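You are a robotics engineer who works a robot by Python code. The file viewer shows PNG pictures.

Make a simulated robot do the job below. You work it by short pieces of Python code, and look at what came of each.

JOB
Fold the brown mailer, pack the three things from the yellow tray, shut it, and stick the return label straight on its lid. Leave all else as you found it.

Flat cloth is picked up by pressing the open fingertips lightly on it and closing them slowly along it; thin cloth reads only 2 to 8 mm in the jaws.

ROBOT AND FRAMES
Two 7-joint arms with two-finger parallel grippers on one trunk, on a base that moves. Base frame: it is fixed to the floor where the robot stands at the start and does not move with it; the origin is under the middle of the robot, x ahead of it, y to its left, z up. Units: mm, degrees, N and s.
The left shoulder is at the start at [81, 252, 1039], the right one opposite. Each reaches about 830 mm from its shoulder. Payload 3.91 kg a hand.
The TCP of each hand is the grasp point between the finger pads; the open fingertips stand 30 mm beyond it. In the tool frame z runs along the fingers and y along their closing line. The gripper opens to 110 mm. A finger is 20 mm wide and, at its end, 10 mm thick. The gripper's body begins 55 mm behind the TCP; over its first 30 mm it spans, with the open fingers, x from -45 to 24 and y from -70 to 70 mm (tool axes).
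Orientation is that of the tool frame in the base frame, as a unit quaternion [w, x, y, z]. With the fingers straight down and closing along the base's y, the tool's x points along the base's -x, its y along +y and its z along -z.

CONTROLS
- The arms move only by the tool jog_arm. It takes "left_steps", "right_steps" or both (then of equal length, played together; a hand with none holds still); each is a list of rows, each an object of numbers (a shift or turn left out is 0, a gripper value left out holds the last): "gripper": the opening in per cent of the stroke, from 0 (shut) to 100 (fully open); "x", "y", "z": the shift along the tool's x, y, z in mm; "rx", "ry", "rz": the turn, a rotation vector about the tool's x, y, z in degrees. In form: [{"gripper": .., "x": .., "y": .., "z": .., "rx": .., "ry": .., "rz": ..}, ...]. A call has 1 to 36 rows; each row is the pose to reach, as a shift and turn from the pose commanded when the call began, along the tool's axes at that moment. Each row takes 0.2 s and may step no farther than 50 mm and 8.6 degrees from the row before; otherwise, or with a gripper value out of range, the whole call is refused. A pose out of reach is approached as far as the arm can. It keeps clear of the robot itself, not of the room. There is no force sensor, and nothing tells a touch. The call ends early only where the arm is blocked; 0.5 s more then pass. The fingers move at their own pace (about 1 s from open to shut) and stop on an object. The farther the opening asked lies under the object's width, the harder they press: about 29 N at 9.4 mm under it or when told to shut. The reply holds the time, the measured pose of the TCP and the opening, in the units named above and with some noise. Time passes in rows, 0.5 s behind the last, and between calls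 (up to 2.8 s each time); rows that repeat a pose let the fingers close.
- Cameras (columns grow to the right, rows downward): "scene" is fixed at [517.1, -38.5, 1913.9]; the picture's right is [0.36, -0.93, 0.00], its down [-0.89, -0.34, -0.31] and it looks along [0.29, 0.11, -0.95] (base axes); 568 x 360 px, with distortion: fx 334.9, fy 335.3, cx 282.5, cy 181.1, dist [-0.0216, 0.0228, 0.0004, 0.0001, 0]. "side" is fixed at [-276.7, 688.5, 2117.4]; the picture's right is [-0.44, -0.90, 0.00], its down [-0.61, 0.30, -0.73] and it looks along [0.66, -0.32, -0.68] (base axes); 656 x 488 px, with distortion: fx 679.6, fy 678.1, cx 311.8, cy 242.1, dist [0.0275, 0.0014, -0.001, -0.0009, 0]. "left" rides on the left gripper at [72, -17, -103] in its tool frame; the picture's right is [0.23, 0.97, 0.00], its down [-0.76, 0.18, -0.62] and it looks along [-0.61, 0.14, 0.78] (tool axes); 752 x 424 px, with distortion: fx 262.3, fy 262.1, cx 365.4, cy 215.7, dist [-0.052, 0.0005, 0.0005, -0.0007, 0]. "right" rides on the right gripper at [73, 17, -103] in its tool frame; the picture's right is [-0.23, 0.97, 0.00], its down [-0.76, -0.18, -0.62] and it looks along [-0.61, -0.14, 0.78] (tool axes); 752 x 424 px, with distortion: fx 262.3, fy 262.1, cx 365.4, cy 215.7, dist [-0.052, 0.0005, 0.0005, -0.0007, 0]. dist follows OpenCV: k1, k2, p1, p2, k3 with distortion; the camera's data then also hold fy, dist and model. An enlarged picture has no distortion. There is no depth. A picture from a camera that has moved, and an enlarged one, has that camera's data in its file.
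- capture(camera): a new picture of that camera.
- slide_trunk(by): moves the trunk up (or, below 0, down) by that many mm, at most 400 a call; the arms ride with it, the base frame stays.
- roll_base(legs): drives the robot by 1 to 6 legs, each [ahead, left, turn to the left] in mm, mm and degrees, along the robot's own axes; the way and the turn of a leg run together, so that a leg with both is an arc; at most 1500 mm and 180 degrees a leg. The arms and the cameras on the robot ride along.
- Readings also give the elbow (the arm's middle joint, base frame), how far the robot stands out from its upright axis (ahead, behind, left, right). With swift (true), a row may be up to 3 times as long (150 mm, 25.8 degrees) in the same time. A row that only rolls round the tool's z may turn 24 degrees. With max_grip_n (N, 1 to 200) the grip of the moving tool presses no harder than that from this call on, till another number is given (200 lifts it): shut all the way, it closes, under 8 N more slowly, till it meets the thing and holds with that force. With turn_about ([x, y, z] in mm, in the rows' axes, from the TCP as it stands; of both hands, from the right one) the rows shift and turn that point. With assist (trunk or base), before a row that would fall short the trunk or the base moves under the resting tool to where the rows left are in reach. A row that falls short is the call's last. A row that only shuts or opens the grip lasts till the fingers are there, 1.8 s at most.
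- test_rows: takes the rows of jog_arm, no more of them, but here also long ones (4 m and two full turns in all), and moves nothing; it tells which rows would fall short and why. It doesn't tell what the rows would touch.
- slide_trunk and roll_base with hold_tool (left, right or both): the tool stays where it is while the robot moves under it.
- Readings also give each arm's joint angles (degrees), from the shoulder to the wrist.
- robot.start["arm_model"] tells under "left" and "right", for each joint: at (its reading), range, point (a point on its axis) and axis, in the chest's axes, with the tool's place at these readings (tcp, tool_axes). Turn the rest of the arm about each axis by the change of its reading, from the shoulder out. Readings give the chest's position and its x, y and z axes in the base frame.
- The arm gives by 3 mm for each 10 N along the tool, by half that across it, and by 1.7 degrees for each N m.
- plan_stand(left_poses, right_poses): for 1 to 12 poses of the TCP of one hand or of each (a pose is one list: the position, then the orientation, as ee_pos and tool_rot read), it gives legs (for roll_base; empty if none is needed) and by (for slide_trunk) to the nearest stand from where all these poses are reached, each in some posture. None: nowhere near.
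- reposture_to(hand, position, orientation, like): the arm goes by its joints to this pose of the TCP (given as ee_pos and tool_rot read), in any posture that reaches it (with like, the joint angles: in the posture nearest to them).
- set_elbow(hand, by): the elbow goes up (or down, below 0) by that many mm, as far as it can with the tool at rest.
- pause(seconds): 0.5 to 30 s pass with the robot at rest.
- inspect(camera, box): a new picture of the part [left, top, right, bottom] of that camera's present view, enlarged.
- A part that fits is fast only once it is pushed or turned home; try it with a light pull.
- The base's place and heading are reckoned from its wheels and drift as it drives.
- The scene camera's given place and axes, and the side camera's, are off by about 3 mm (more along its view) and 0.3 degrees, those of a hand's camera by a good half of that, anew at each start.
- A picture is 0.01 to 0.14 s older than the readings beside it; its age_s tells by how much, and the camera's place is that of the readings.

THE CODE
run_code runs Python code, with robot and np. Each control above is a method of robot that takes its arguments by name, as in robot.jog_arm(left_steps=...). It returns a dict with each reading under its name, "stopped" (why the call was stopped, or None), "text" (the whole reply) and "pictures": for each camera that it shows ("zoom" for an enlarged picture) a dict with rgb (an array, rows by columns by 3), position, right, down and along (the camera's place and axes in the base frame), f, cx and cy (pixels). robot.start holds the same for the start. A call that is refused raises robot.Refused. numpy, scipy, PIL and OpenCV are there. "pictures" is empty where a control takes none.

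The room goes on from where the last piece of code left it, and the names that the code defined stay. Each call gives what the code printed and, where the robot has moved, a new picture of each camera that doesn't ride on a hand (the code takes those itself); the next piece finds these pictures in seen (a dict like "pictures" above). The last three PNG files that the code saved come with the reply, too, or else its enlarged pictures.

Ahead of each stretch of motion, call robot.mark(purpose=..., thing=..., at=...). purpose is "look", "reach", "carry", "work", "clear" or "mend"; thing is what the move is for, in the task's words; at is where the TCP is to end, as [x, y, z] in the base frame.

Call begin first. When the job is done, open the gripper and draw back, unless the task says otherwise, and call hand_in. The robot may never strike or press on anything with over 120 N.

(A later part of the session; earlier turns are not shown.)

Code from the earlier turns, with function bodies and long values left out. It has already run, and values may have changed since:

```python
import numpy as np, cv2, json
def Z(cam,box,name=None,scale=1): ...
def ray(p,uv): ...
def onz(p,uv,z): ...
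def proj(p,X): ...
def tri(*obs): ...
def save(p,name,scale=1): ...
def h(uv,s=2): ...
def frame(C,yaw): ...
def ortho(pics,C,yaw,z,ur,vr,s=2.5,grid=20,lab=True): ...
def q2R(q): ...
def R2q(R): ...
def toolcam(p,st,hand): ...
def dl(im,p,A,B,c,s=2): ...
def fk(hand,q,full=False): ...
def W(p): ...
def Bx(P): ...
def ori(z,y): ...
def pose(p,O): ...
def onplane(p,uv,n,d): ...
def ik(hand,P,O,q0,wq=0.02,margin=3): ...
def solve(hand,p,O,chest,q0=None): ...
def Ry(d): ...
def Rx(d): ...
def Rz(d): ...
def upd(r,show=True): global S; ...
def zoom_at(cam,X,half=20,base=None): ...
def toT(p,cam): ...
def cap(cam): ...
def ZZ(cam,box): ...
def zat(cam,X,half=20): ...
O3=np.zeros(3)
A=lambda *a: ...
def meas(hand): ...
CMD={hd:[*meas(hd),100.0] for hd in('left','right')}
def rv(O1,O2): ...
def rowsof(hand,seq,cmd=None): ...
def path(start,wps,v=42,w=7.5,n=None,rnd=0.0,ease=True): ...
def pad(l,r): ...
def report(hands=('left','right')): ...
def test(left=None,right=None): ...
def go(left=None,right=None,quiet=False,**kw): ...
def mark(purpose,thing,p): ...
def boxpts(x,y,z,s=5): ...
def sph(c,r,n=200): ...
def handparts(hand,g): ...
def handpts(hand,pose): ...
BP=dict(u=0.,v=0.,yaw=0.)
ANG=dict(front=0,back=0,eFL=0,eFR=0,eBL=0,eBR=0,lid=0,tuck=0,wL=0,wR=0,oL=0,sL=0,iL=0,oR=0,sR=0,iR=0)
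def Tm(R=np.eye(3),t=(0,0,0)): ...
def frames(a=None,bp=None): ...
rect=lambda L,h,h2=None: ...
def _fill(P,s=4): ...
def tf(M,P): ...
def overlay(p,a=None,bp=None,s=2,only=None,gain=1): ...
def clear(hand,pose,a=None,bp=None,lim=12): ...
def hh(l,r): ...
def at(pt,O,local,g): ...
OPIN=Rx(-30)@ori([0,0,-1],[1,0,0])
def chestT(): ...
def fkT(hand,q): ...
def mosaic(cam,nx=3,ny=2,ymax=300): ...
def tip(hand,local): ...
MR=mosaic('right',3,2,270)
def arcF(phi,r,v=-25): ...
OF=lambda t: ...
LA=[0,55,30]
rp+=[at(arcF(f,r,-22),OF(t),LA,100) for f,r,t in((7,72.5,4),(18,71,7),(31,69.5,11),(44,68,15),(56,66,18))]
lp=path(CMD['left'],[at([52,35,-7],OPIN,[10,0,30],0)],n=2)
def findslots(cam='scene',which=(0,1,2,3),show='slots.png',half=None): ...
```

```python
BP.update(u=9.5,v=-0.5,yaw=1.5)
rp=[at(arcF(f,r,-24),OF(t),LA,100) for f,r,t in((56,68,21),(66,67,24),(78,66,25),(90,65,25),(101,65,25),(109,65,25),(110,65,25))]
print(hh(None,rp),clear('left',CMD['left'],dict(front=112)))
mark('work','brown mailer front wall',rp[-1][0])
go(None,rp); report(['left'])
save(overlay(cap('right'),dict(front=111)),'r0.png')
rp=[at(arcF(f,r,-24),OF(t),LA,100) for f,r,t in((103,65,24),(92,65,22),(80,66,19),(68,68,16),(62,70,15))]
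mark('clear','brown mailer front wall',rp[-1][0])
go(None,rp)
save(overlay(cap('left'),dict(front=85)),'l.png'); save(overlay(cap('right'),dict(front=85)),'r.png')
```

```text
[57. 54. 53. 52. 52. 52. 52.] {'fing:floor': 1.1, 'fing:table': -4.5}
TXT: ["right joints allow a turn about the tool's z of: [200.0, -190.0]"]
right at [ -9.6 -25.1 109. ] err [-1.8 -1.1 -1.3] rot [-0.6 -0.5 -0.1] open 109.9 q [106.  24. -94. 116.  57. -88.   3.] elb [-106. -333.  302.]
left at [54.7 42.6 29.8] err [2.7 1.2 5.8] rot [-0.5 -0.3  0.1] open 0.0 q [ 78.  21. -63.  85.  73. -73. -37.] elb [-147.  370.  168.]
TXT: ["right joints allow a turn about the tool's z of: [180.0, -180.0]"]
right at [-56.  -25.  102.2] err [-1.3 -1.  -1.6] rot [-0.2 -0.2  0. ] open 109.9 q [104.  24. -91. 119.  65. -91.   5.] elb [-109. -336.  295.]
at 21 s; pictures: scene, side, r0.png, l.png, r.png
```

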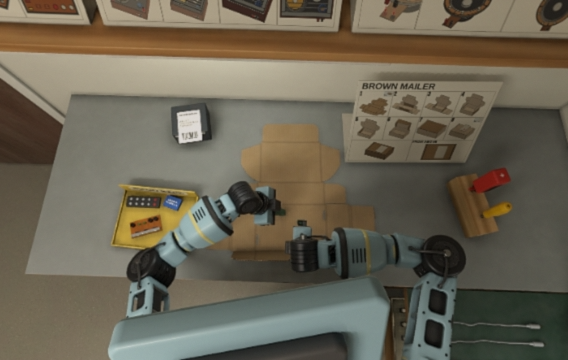

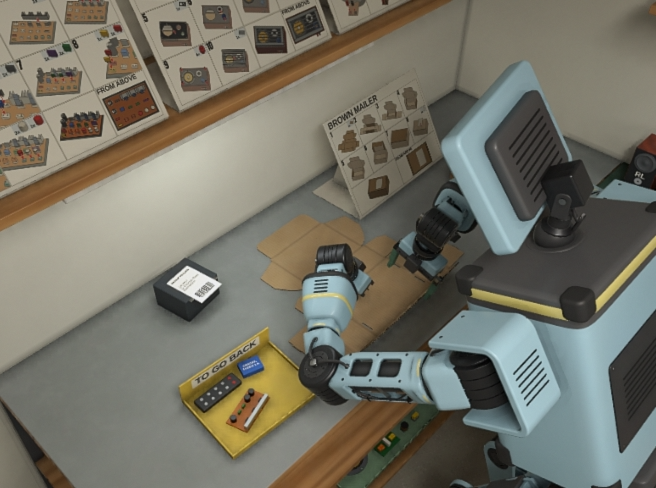

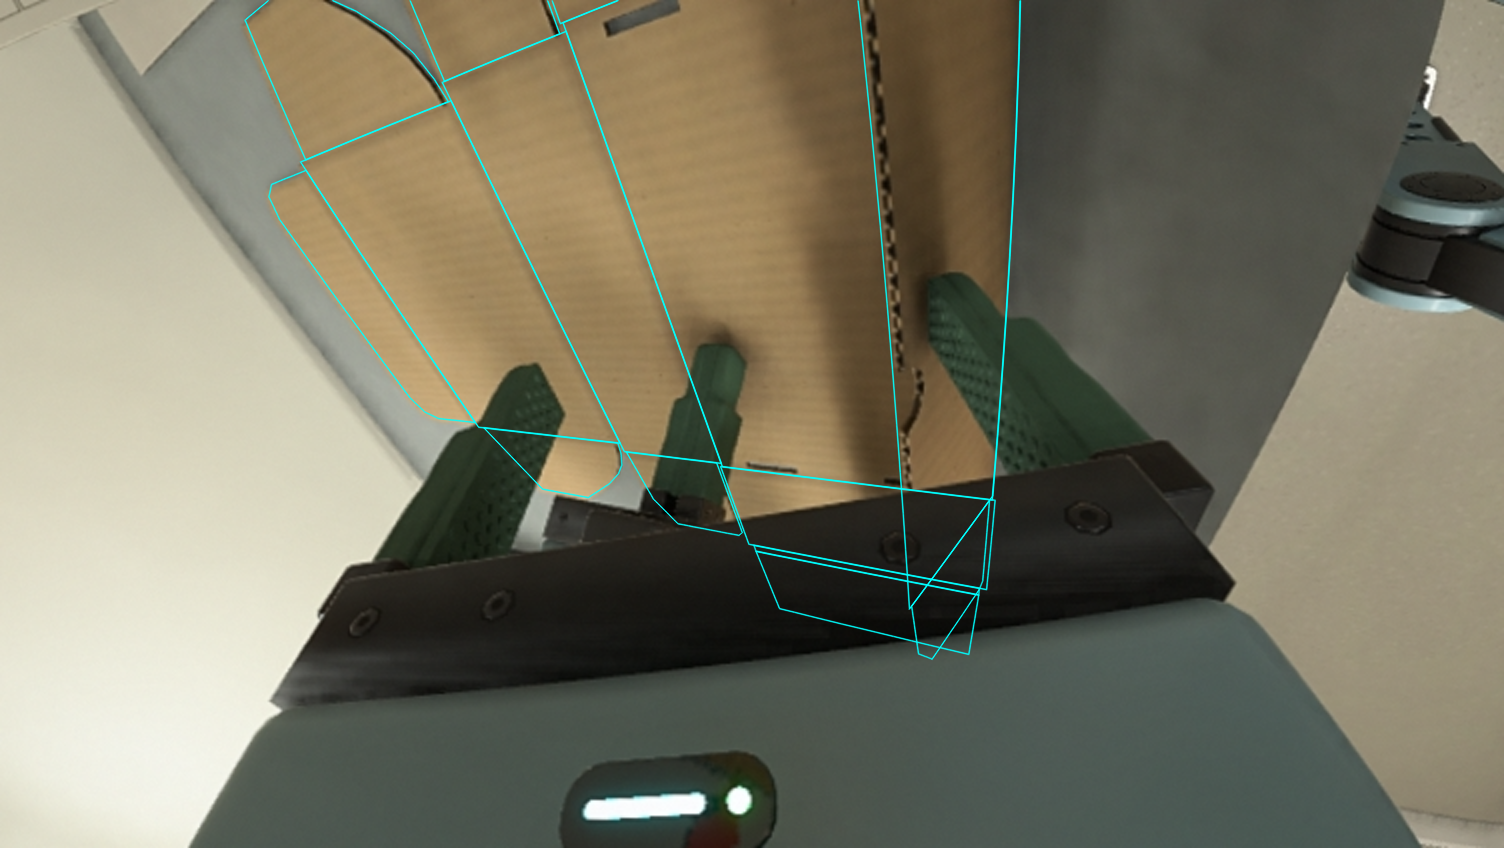

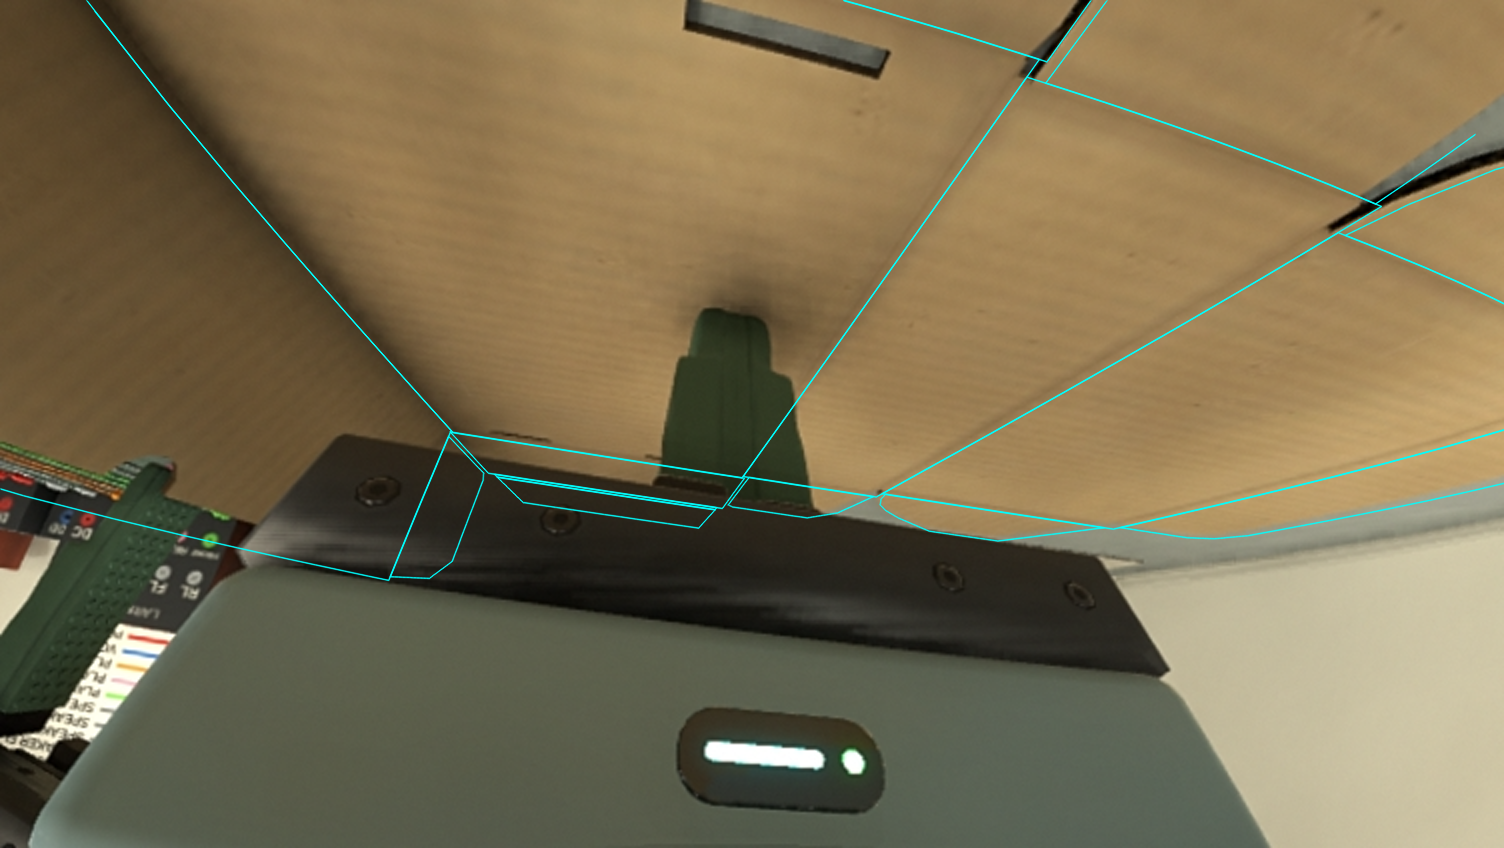

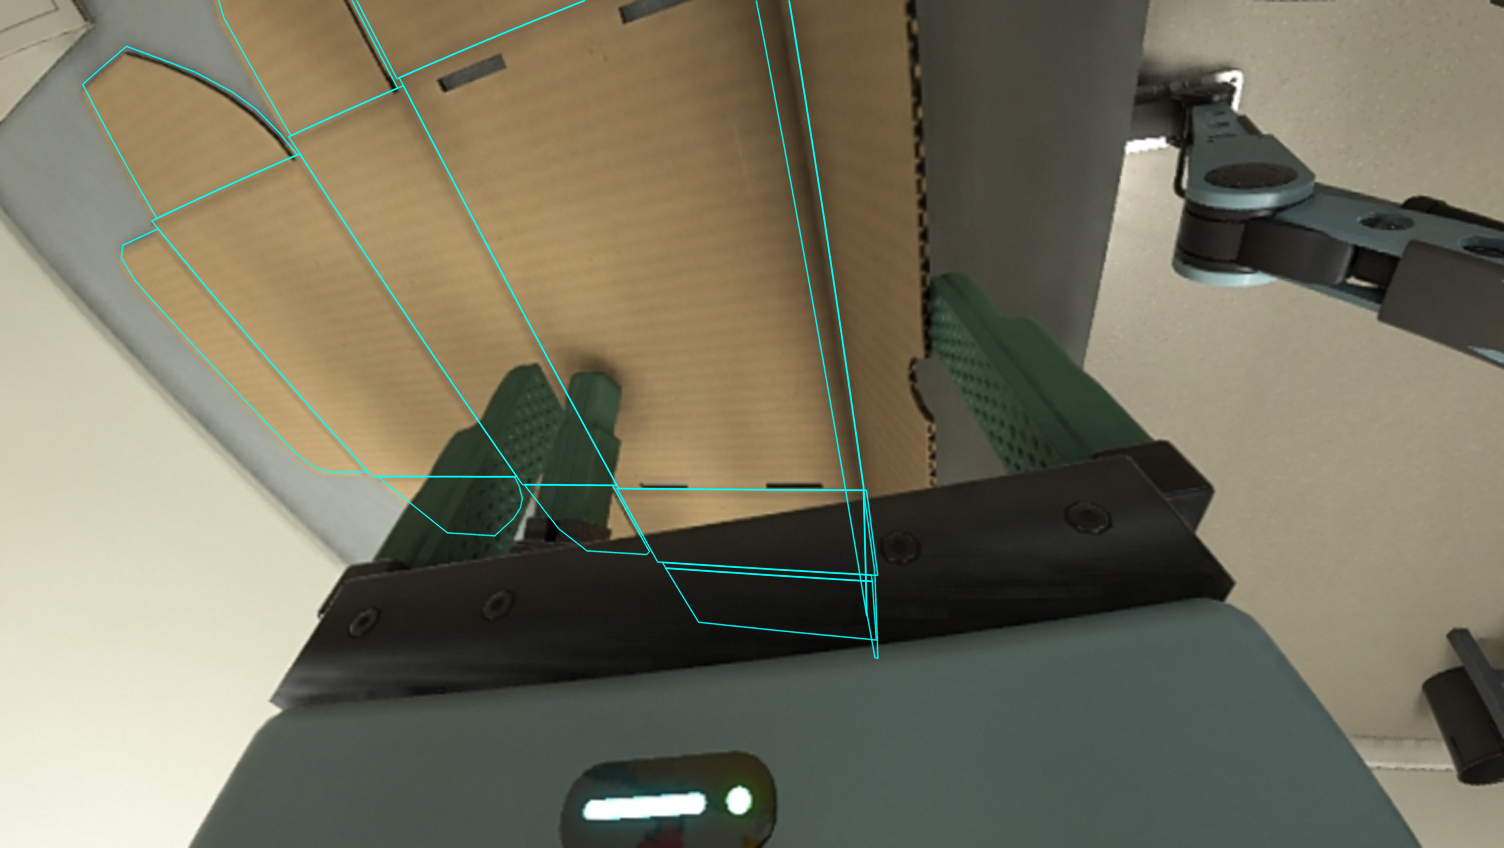

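```python
rp=[at(arcF(f,r,-24),OF(t),LA,100) for f,r,t in((72,67,16),(90,65,16),(108,64,14),(125,63,11),(140,63,8),(151,63,6),(155,63,5),(155,63,5))]
print(hh(None,rp),clear('left',CMD['left'],dict(front=140),lim=25))
mark('work','brown mailer front wall',rp[-1][0])
go(None,rp)
save(overlay(cap('left'),dict(front=155)),'r0.png')
rp=[at(arcF(f,r,-24),OF(t),LA,100) for f,r,t in((147,63,5),(130,64,6),(112,65,7),(94,66,8),(77,68,8),(66,70,8),(62,70,8))]
mark('clear','brown mailer front wall',rp[-1][0])
go(None,rp)
save(overlay(cap('left'),dict(front=85)),'l.png'); save(overlay(cap('right'),dict(front=85)),'r.png')
```

```text
[52. 52. 52. 43. 35. 29. 26. 26.] {'fing:floor': 1.1, 'fing:back': 23.2, 'fing:table': -4.5, 'body:front': 15.2}
TXT: ["right joints allow a turn about the tool's z of: [210.0, -150.0]"]
right at [ 41.1 -23.8  67.1] err [-1.   0.2  7. ] rot [-2.  -0.9 -0.2] open 109.9 q [102.  19. -89.  88.  77. -85. -20.] elb [-100. -305.  279.]
TXT: ["right joints allow a turn about the tool's z of: [180.0, -170.0]"]
right at [-50.4 -27.4  98. ] err [-0.6 -3.4  0.1] rot [-0.3 -0.3 -0. ] open 109.9 q [103.  24. -90. 114.  72. -90.  -1.] elb [-106. -333.  292.]
at 26 s; pictures: scene, side, r0.png, l.png, r.png
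```

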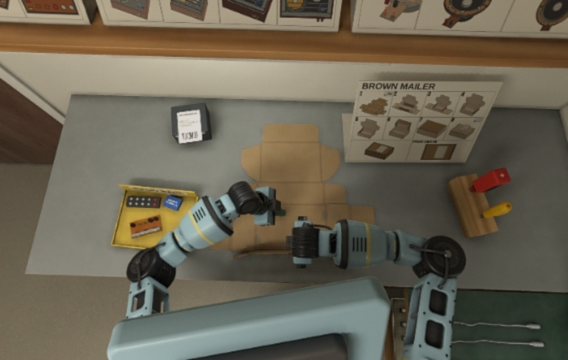

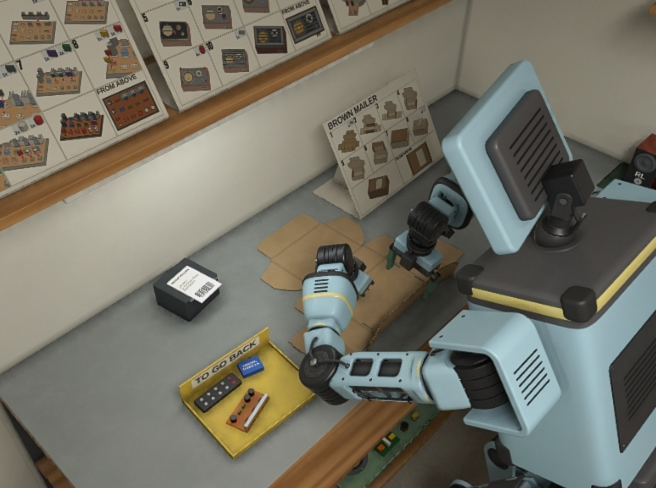

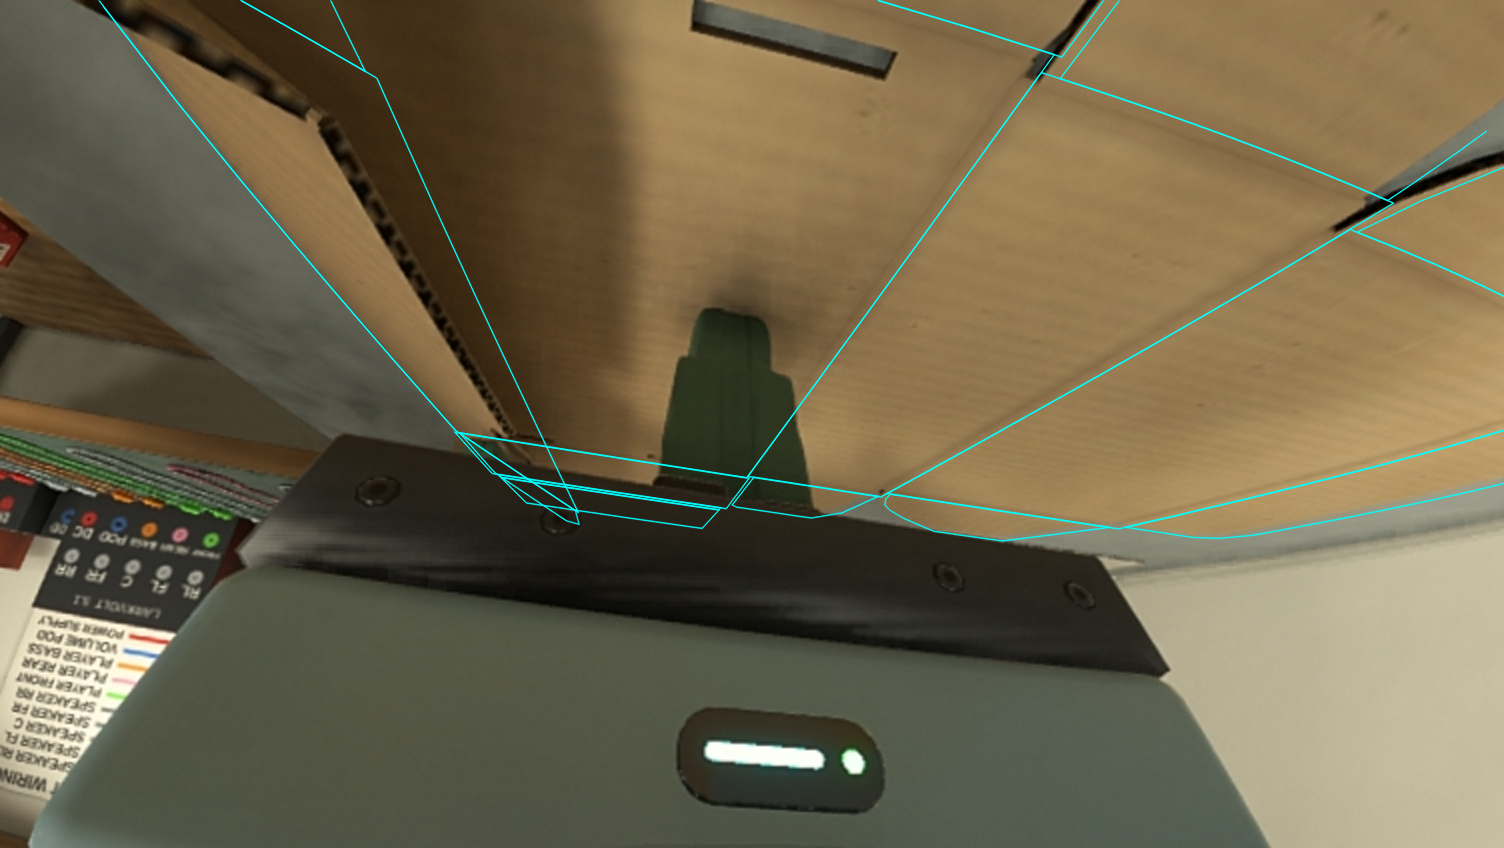

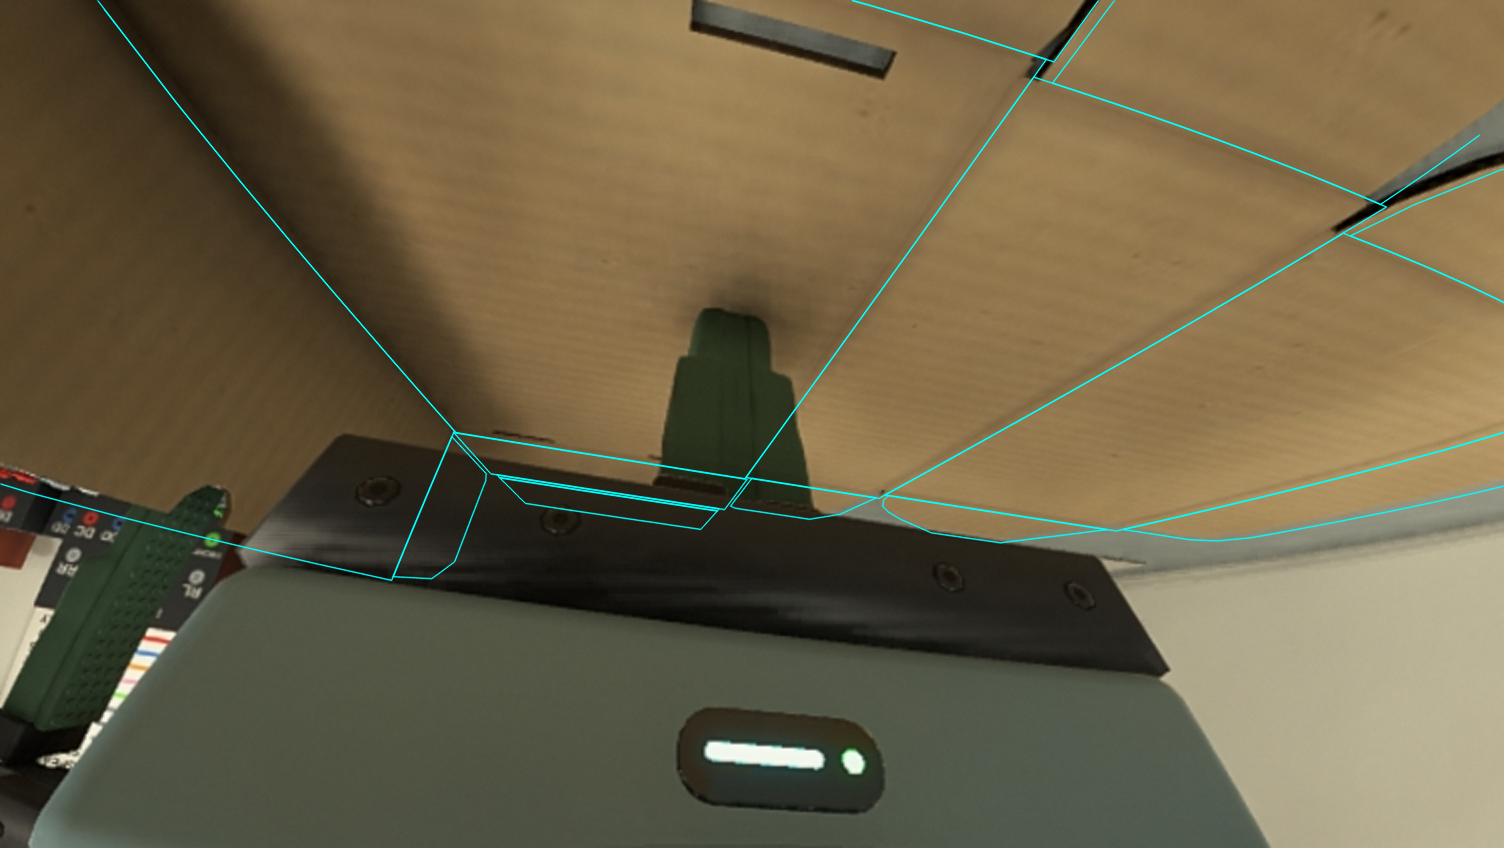

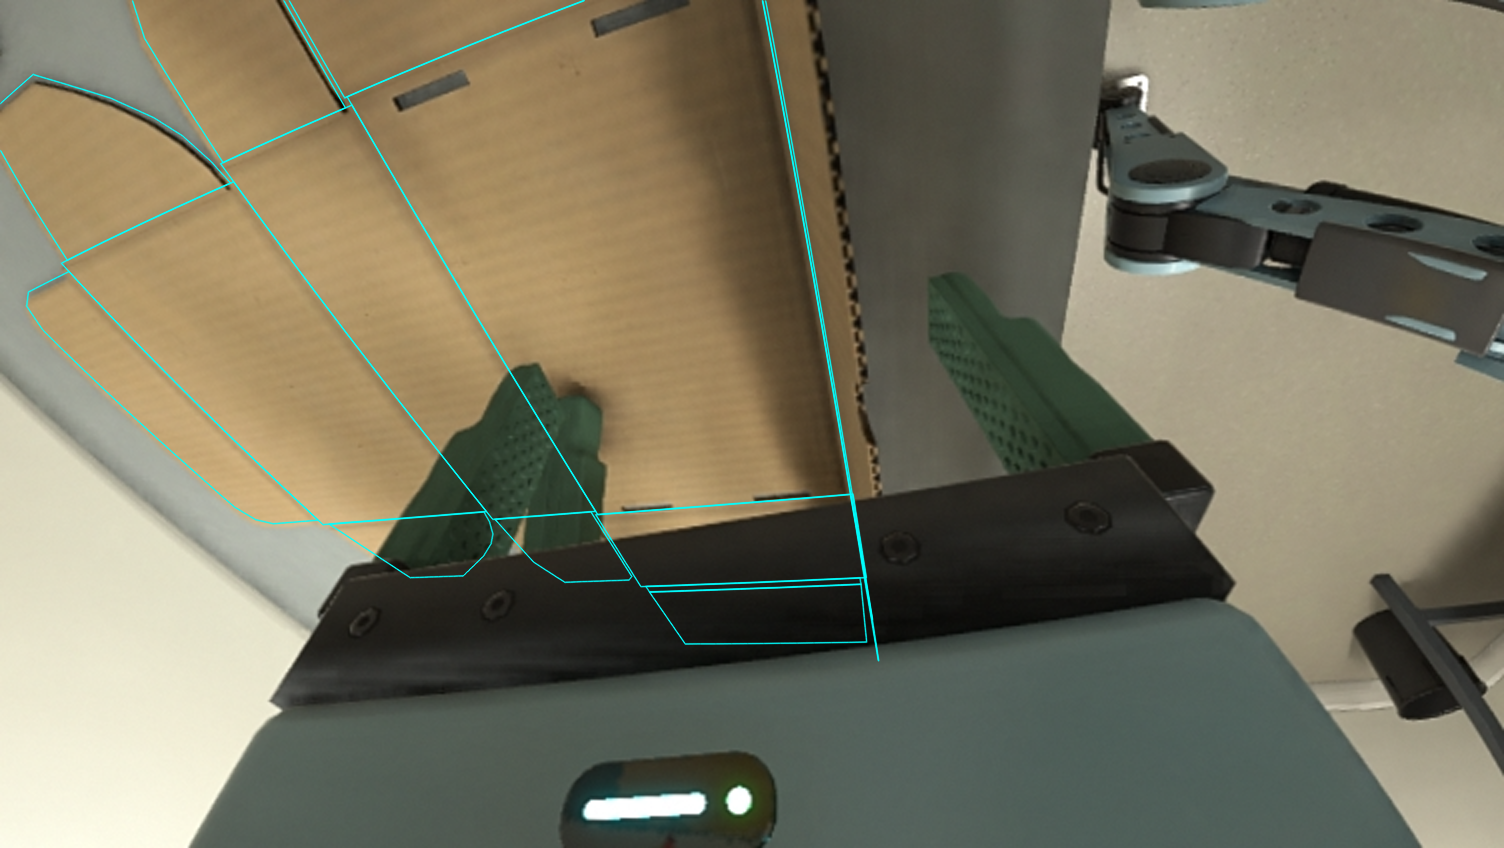

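```python
ANG['front']=79
a=ZZ('scene',[105,175,205,260]); b=ZZ('side',[170,315,335,470])
save(a,'a.png',2); save(b,'b.png',2); TRs,TRd=a,b
save(findslots('scene'),'o.png')
CMD['right'][0],CMD['right'][1]=meas('right')
def liftpose(Fh,phi,r,s,lam,g=100,sgn=1):
    """pad tip edge of the outer finger on an arc round the hinge of frame Fh; sgn=+1: camera toward +y of that frame"""
    l=np.radians(lam); f=np.radians(phi)
    O=Fh[:3,:3]@ori([-np.sin(l),0,-np.cos(l)],sgn*A(np.cos(l),0,-np.sin(l)))
    return at(tf(Fh,[r*np.cos(f),s,r*np.sin(f)]),O,[0,sgn*g*.55,30],g)
def shift(pose,d): return (pose[0]+np.array(d,float),pose[1],pose[2])
Fh=frames()['eBR']
p0=liftpose(Fh,0,77,38,3)
rp=path(CMD['right'],[shift(CMD['right'],[-3,-10,45]),(A(50,-120,125),Rz(55)@OF(5),100),shift(p0,[0,0,45]),shift(p0,[0,0,6])],w=12,rnd=.8)
print(len(rp),hh(None,rp)); print([clear('right',x) for x in rp]); test(None,rp)
print([round(np.linalg.norm(rv(x[1],y[1])),1) for x,y in zip(rp,rp[1:])])
```

```text
12 [ 61.  68.  71.  76.  82.  90.  95.  97. 103. 104. 103. 101.]
[{}, {}, {}, {}, {}, {}, {}, {}, {}, {}, {}, {'fing:back': 11.8, 'fing:eBR': 7.8, 'fing:table': 6.7}]
test: every row is in reach
[np.float64(3.2), np.float64(10.9), np.float64(10.9), np.float64(10.9), np.float64(10.9), np.float64(10.9), np.float64(10.9), np.float64(10.9), np.float64(10.9), np.float64(0.9), np.float64(0.0)]
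at 26 s; pictures: scene, side, a.png, b.png, o.png
```

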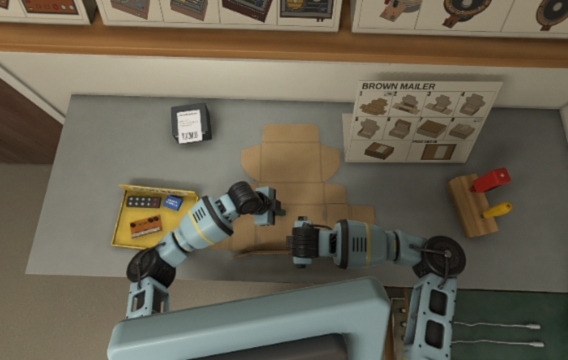

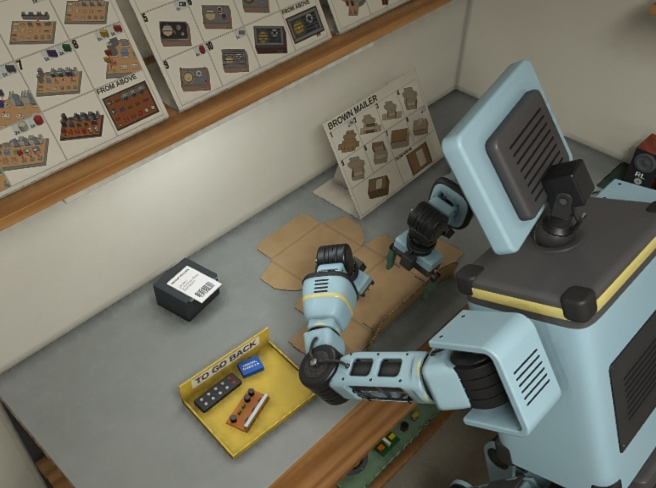

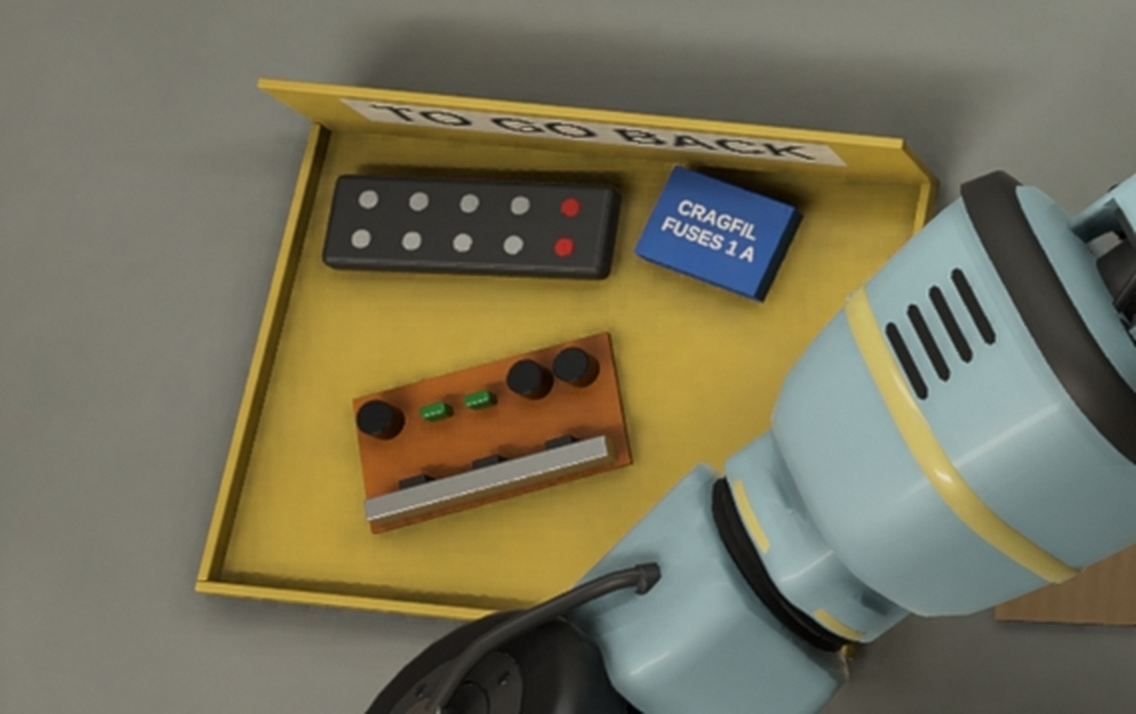

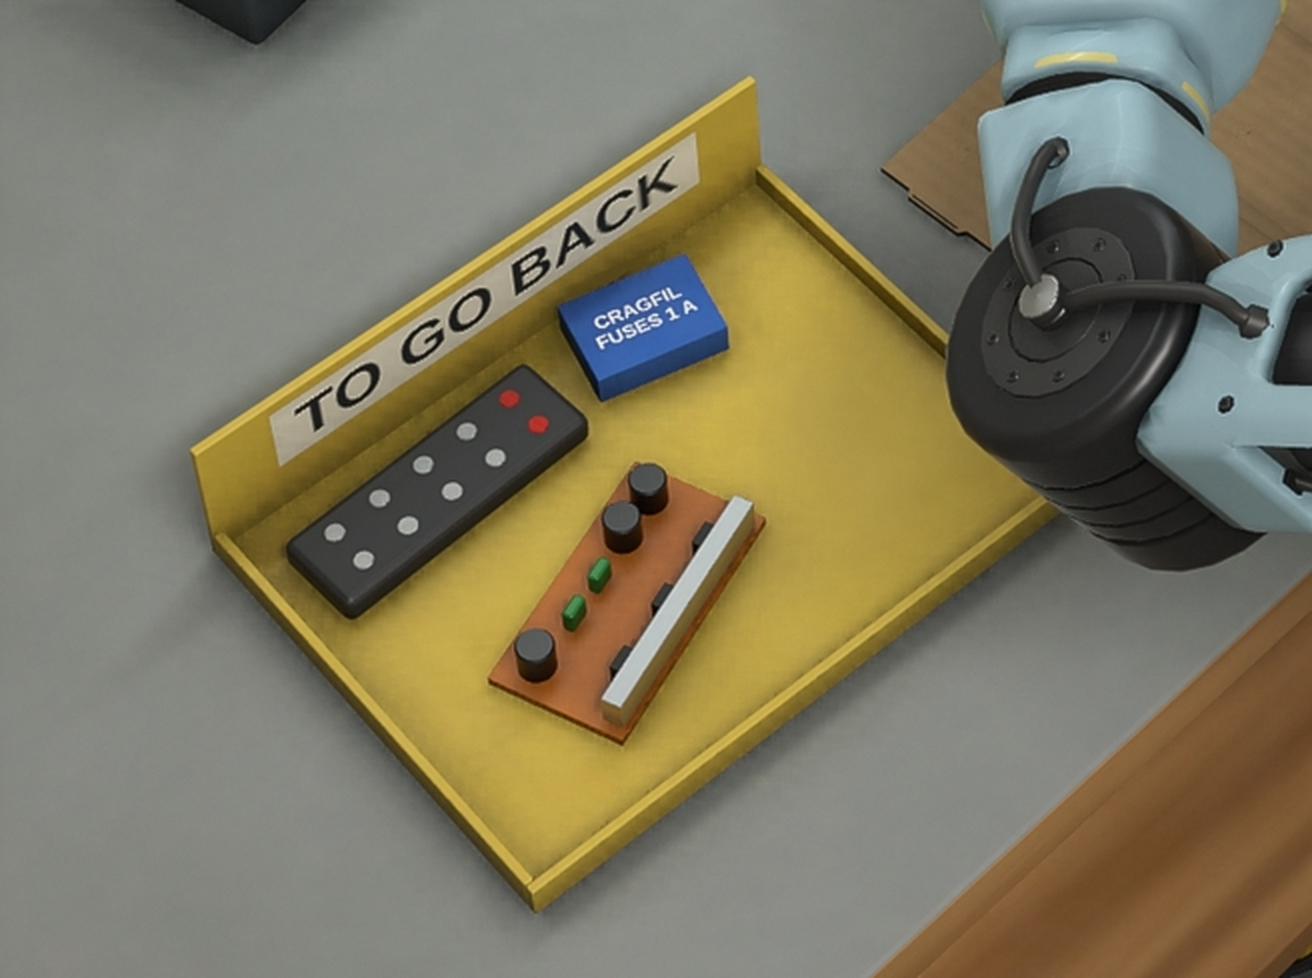

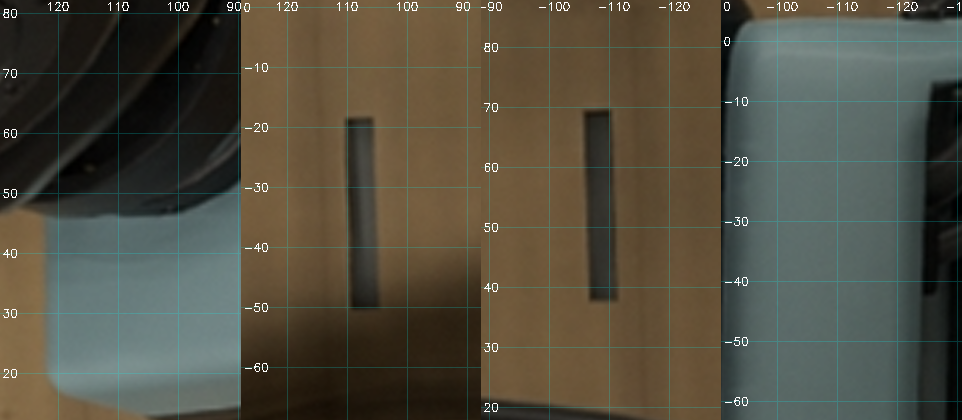

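```python
for k,(x,y) in {'sign R':((902,140),(750,77)),'sign L':((259,80),(191,451)),'tray FL':((195,583),(533,890)),'fuse BL':((676,166),(558,303)),'fuse BR':((795,204),(685,254)),'fuse FR':((757,299),(728,327)),'fuse FL':((636,258),(600,378)),
 'btn1':((368,199),(335,532)),'btn5':((570,207),(510,398)),'btn1f':((361,238),(364,560)),'btn5f':((563,246),(539,424)),'pcb BL':((353,399),(489,680)),'pcb FL':((374,532),(624,739)),'pcb FR':((632,463),(766,518)),
 'hs FL':((367,519),(617,708)),'hs FR':((606,456),(752,501)),'cap1':((374,416),(534,644)),'cap3':((572,364),(648,477))}.items():
    print(k,*tri((TRs,h(x)),(TRd,h(y))))
BP.update(u=9.8,v=-0.3,yaw=1.8)
Fh=frames()['eBR']
p0=liftpose(Fh,0,77,38,3)
rp=path(CMD['right'],[shift(CMD['right'],[-3,-10,45]),(A(50,-120,125),Rz(50)@OF(5),100),shift(p0,[0,0,6])],w=8,rnd=.8)
print([clear('right',x) for x in rp])
mark('reach','brown mailer back wall ear',rp[-1][0])
go(None,rp)
save(overlay(cap('right')),'r.png')
save(ortho(mosaic('right',3,2,270),O3,0,0,(60,200),(-220,-60),5,10),'o.png')
```

```text
sign R [102.4 312.1  58.9] [0.3, 0.3]
sign L [117.4 560.7  60.4] [0.6, 0.6]
tray FL [-68.8 572.4  13.3] [1.3, 1.3]
fuse BL [100.6 412.1  17.5] [0.1, 0.1]
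fuse BR [ 86.4 363.4  15. ] [1.0, 1.0]
fuse FR [ 49.2 374.3  14.6] [0.5, 0.5]
fuse FL [ 63.8 423.1  17.2] [0.8, 0.8]
btn1 [ 82.8 531.5  16.8] [0.6, 0.6]
btn5 [ 82.3 451.6  16.6] [0.6, 0.6]
btn1f [ 66.9 531.6  16.5] [0.8, 0.8]
btn5f [ 66.3 451.8  16.8] [0.7, 0.7]
pcb BL [  5.1 528.6   5.9] [0.8, 0.8]
pcb FL [-45.7 511.5   6.3] [0.5, 0.5]
pcb FR [-15.4 417.    5.3] [0.1, 0.1]
hs FL [-42.  509.7  18.8] [0.1, 0.1]
hs FR [-15.1 422.   20.3] [0.3, 0.3]
cap1 [ -3.1 513.3  19.5] [0.3, 0.3]
cap3 [ 19.7 440.5  19.2] [0.2, 0.2]
[{}, {}, {}, {}, {}, {}, {}, {}, {}, {}, {}, {}, {}, {'fing:eBR': 11.8, 'fing:table': 12.0}, {'fing:back': 11.8, 'fing:eBR': 7.8, 'fing:table': 6.7}]
TXT: ["right joints allow a turn about the tool's z of: [310.0, -30.0]"]
right at [ 129.2 -132.2   34.5] err [ 0.5  0.8 -3.1] rot [0.1 0.4 0.1] open 109.9 q [ 101.   23.  -90.   67.   84.  -79. -139.] elb [-110. -332.  277.]
at 29 s; pictures: scene, side, r.png, o.png
```

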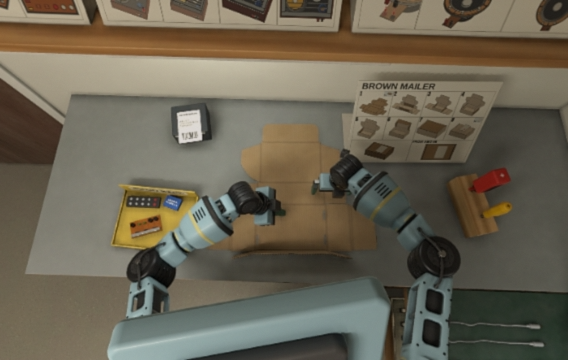

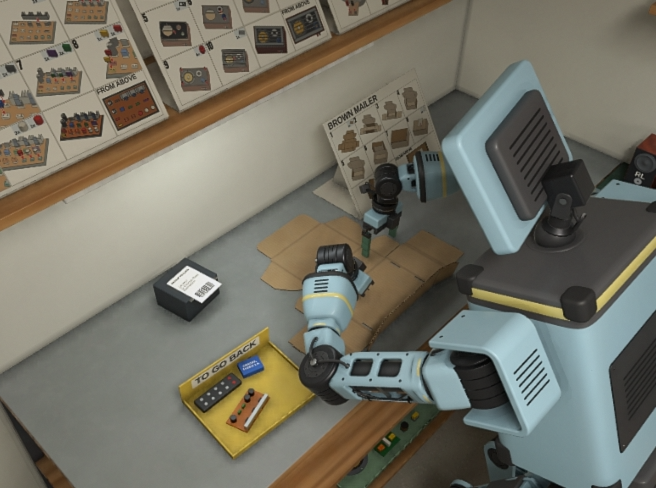

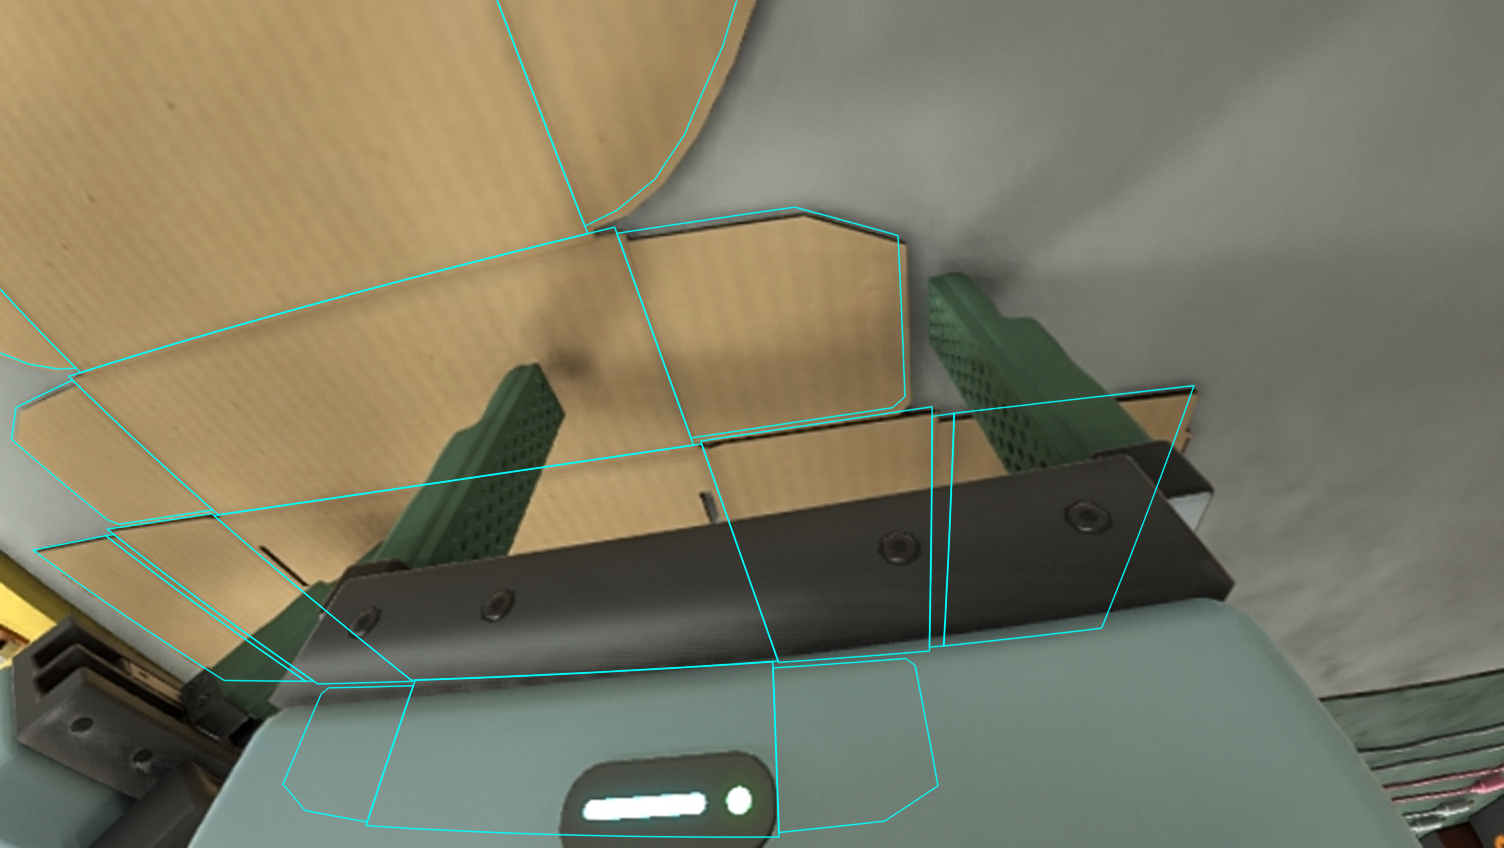

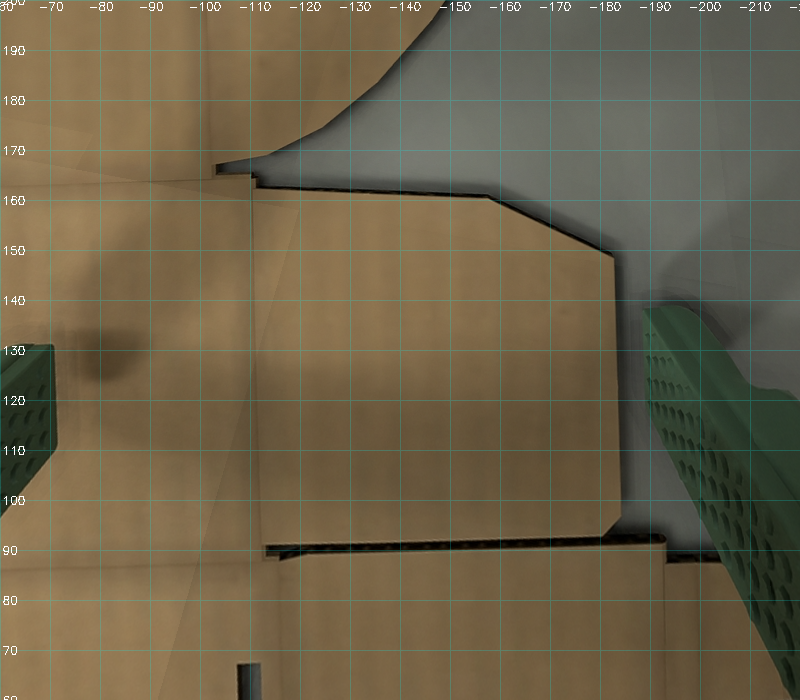

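```python
def sync(*hs):
    for hd in hs or('left','right'): CMD[hd][0],CMD[hd][1]=meas(hd)
sync('right')
rp=[liftpose(Fh,*x) for x in((-1.6,76,38,3),(-1.7,72,38,3),(-1.4,68,38,3),(6,67,38,5),(16,66.5,38,11),(26,66,38,18),(34,65.5,38,25),(39,65,38,32),(41,64,38,39))]
print([np.round(x[0]+x[1]@A(0,55,30),1) for x in rp[:4]])
mark('work','brown mailer back wall ear',rp[-1][0])
go(None,rp); report(['left'])
save(overlay(cap('right'),dict(eBR=38)),'r.png'); save(overlay(cap('left'),dict(eBR=38)),'l.png')
save(overlay(zat('side',[100,-140,20],50),dict(eBR=38)),'o.png')
```

```text
[array([ 130.4, -185.3,   -3.4]), array([ 130.2, -181.3,   -3.4]), array([ 130.1, -177.3,   -2.9]), array([ 130.1, -175.9,    5.8])]
TXT: ["right joints allow a turn about the tool's z of: [350.0, -10.0]"]
right at [ 129.7 -134.   100.5] err [ 0.9 -0.2  1.8] rot [-0.3 -0.5  0. ] open 109.9 q [  94.   34.  -72.   68.  107.  -73. -156.] elb [-145. -387.  258.]
left at [52.3 43.1 30. ] err [0.3 1.8 6. ] rot [-0.2 -0.   0.1] open 0.0 q [ 78.  21. -63.  85.  73. -74. -38.] elb [-145.  370.  170.]
at 32 s; pictures: scene, side, r.png, l.png, o.png
```

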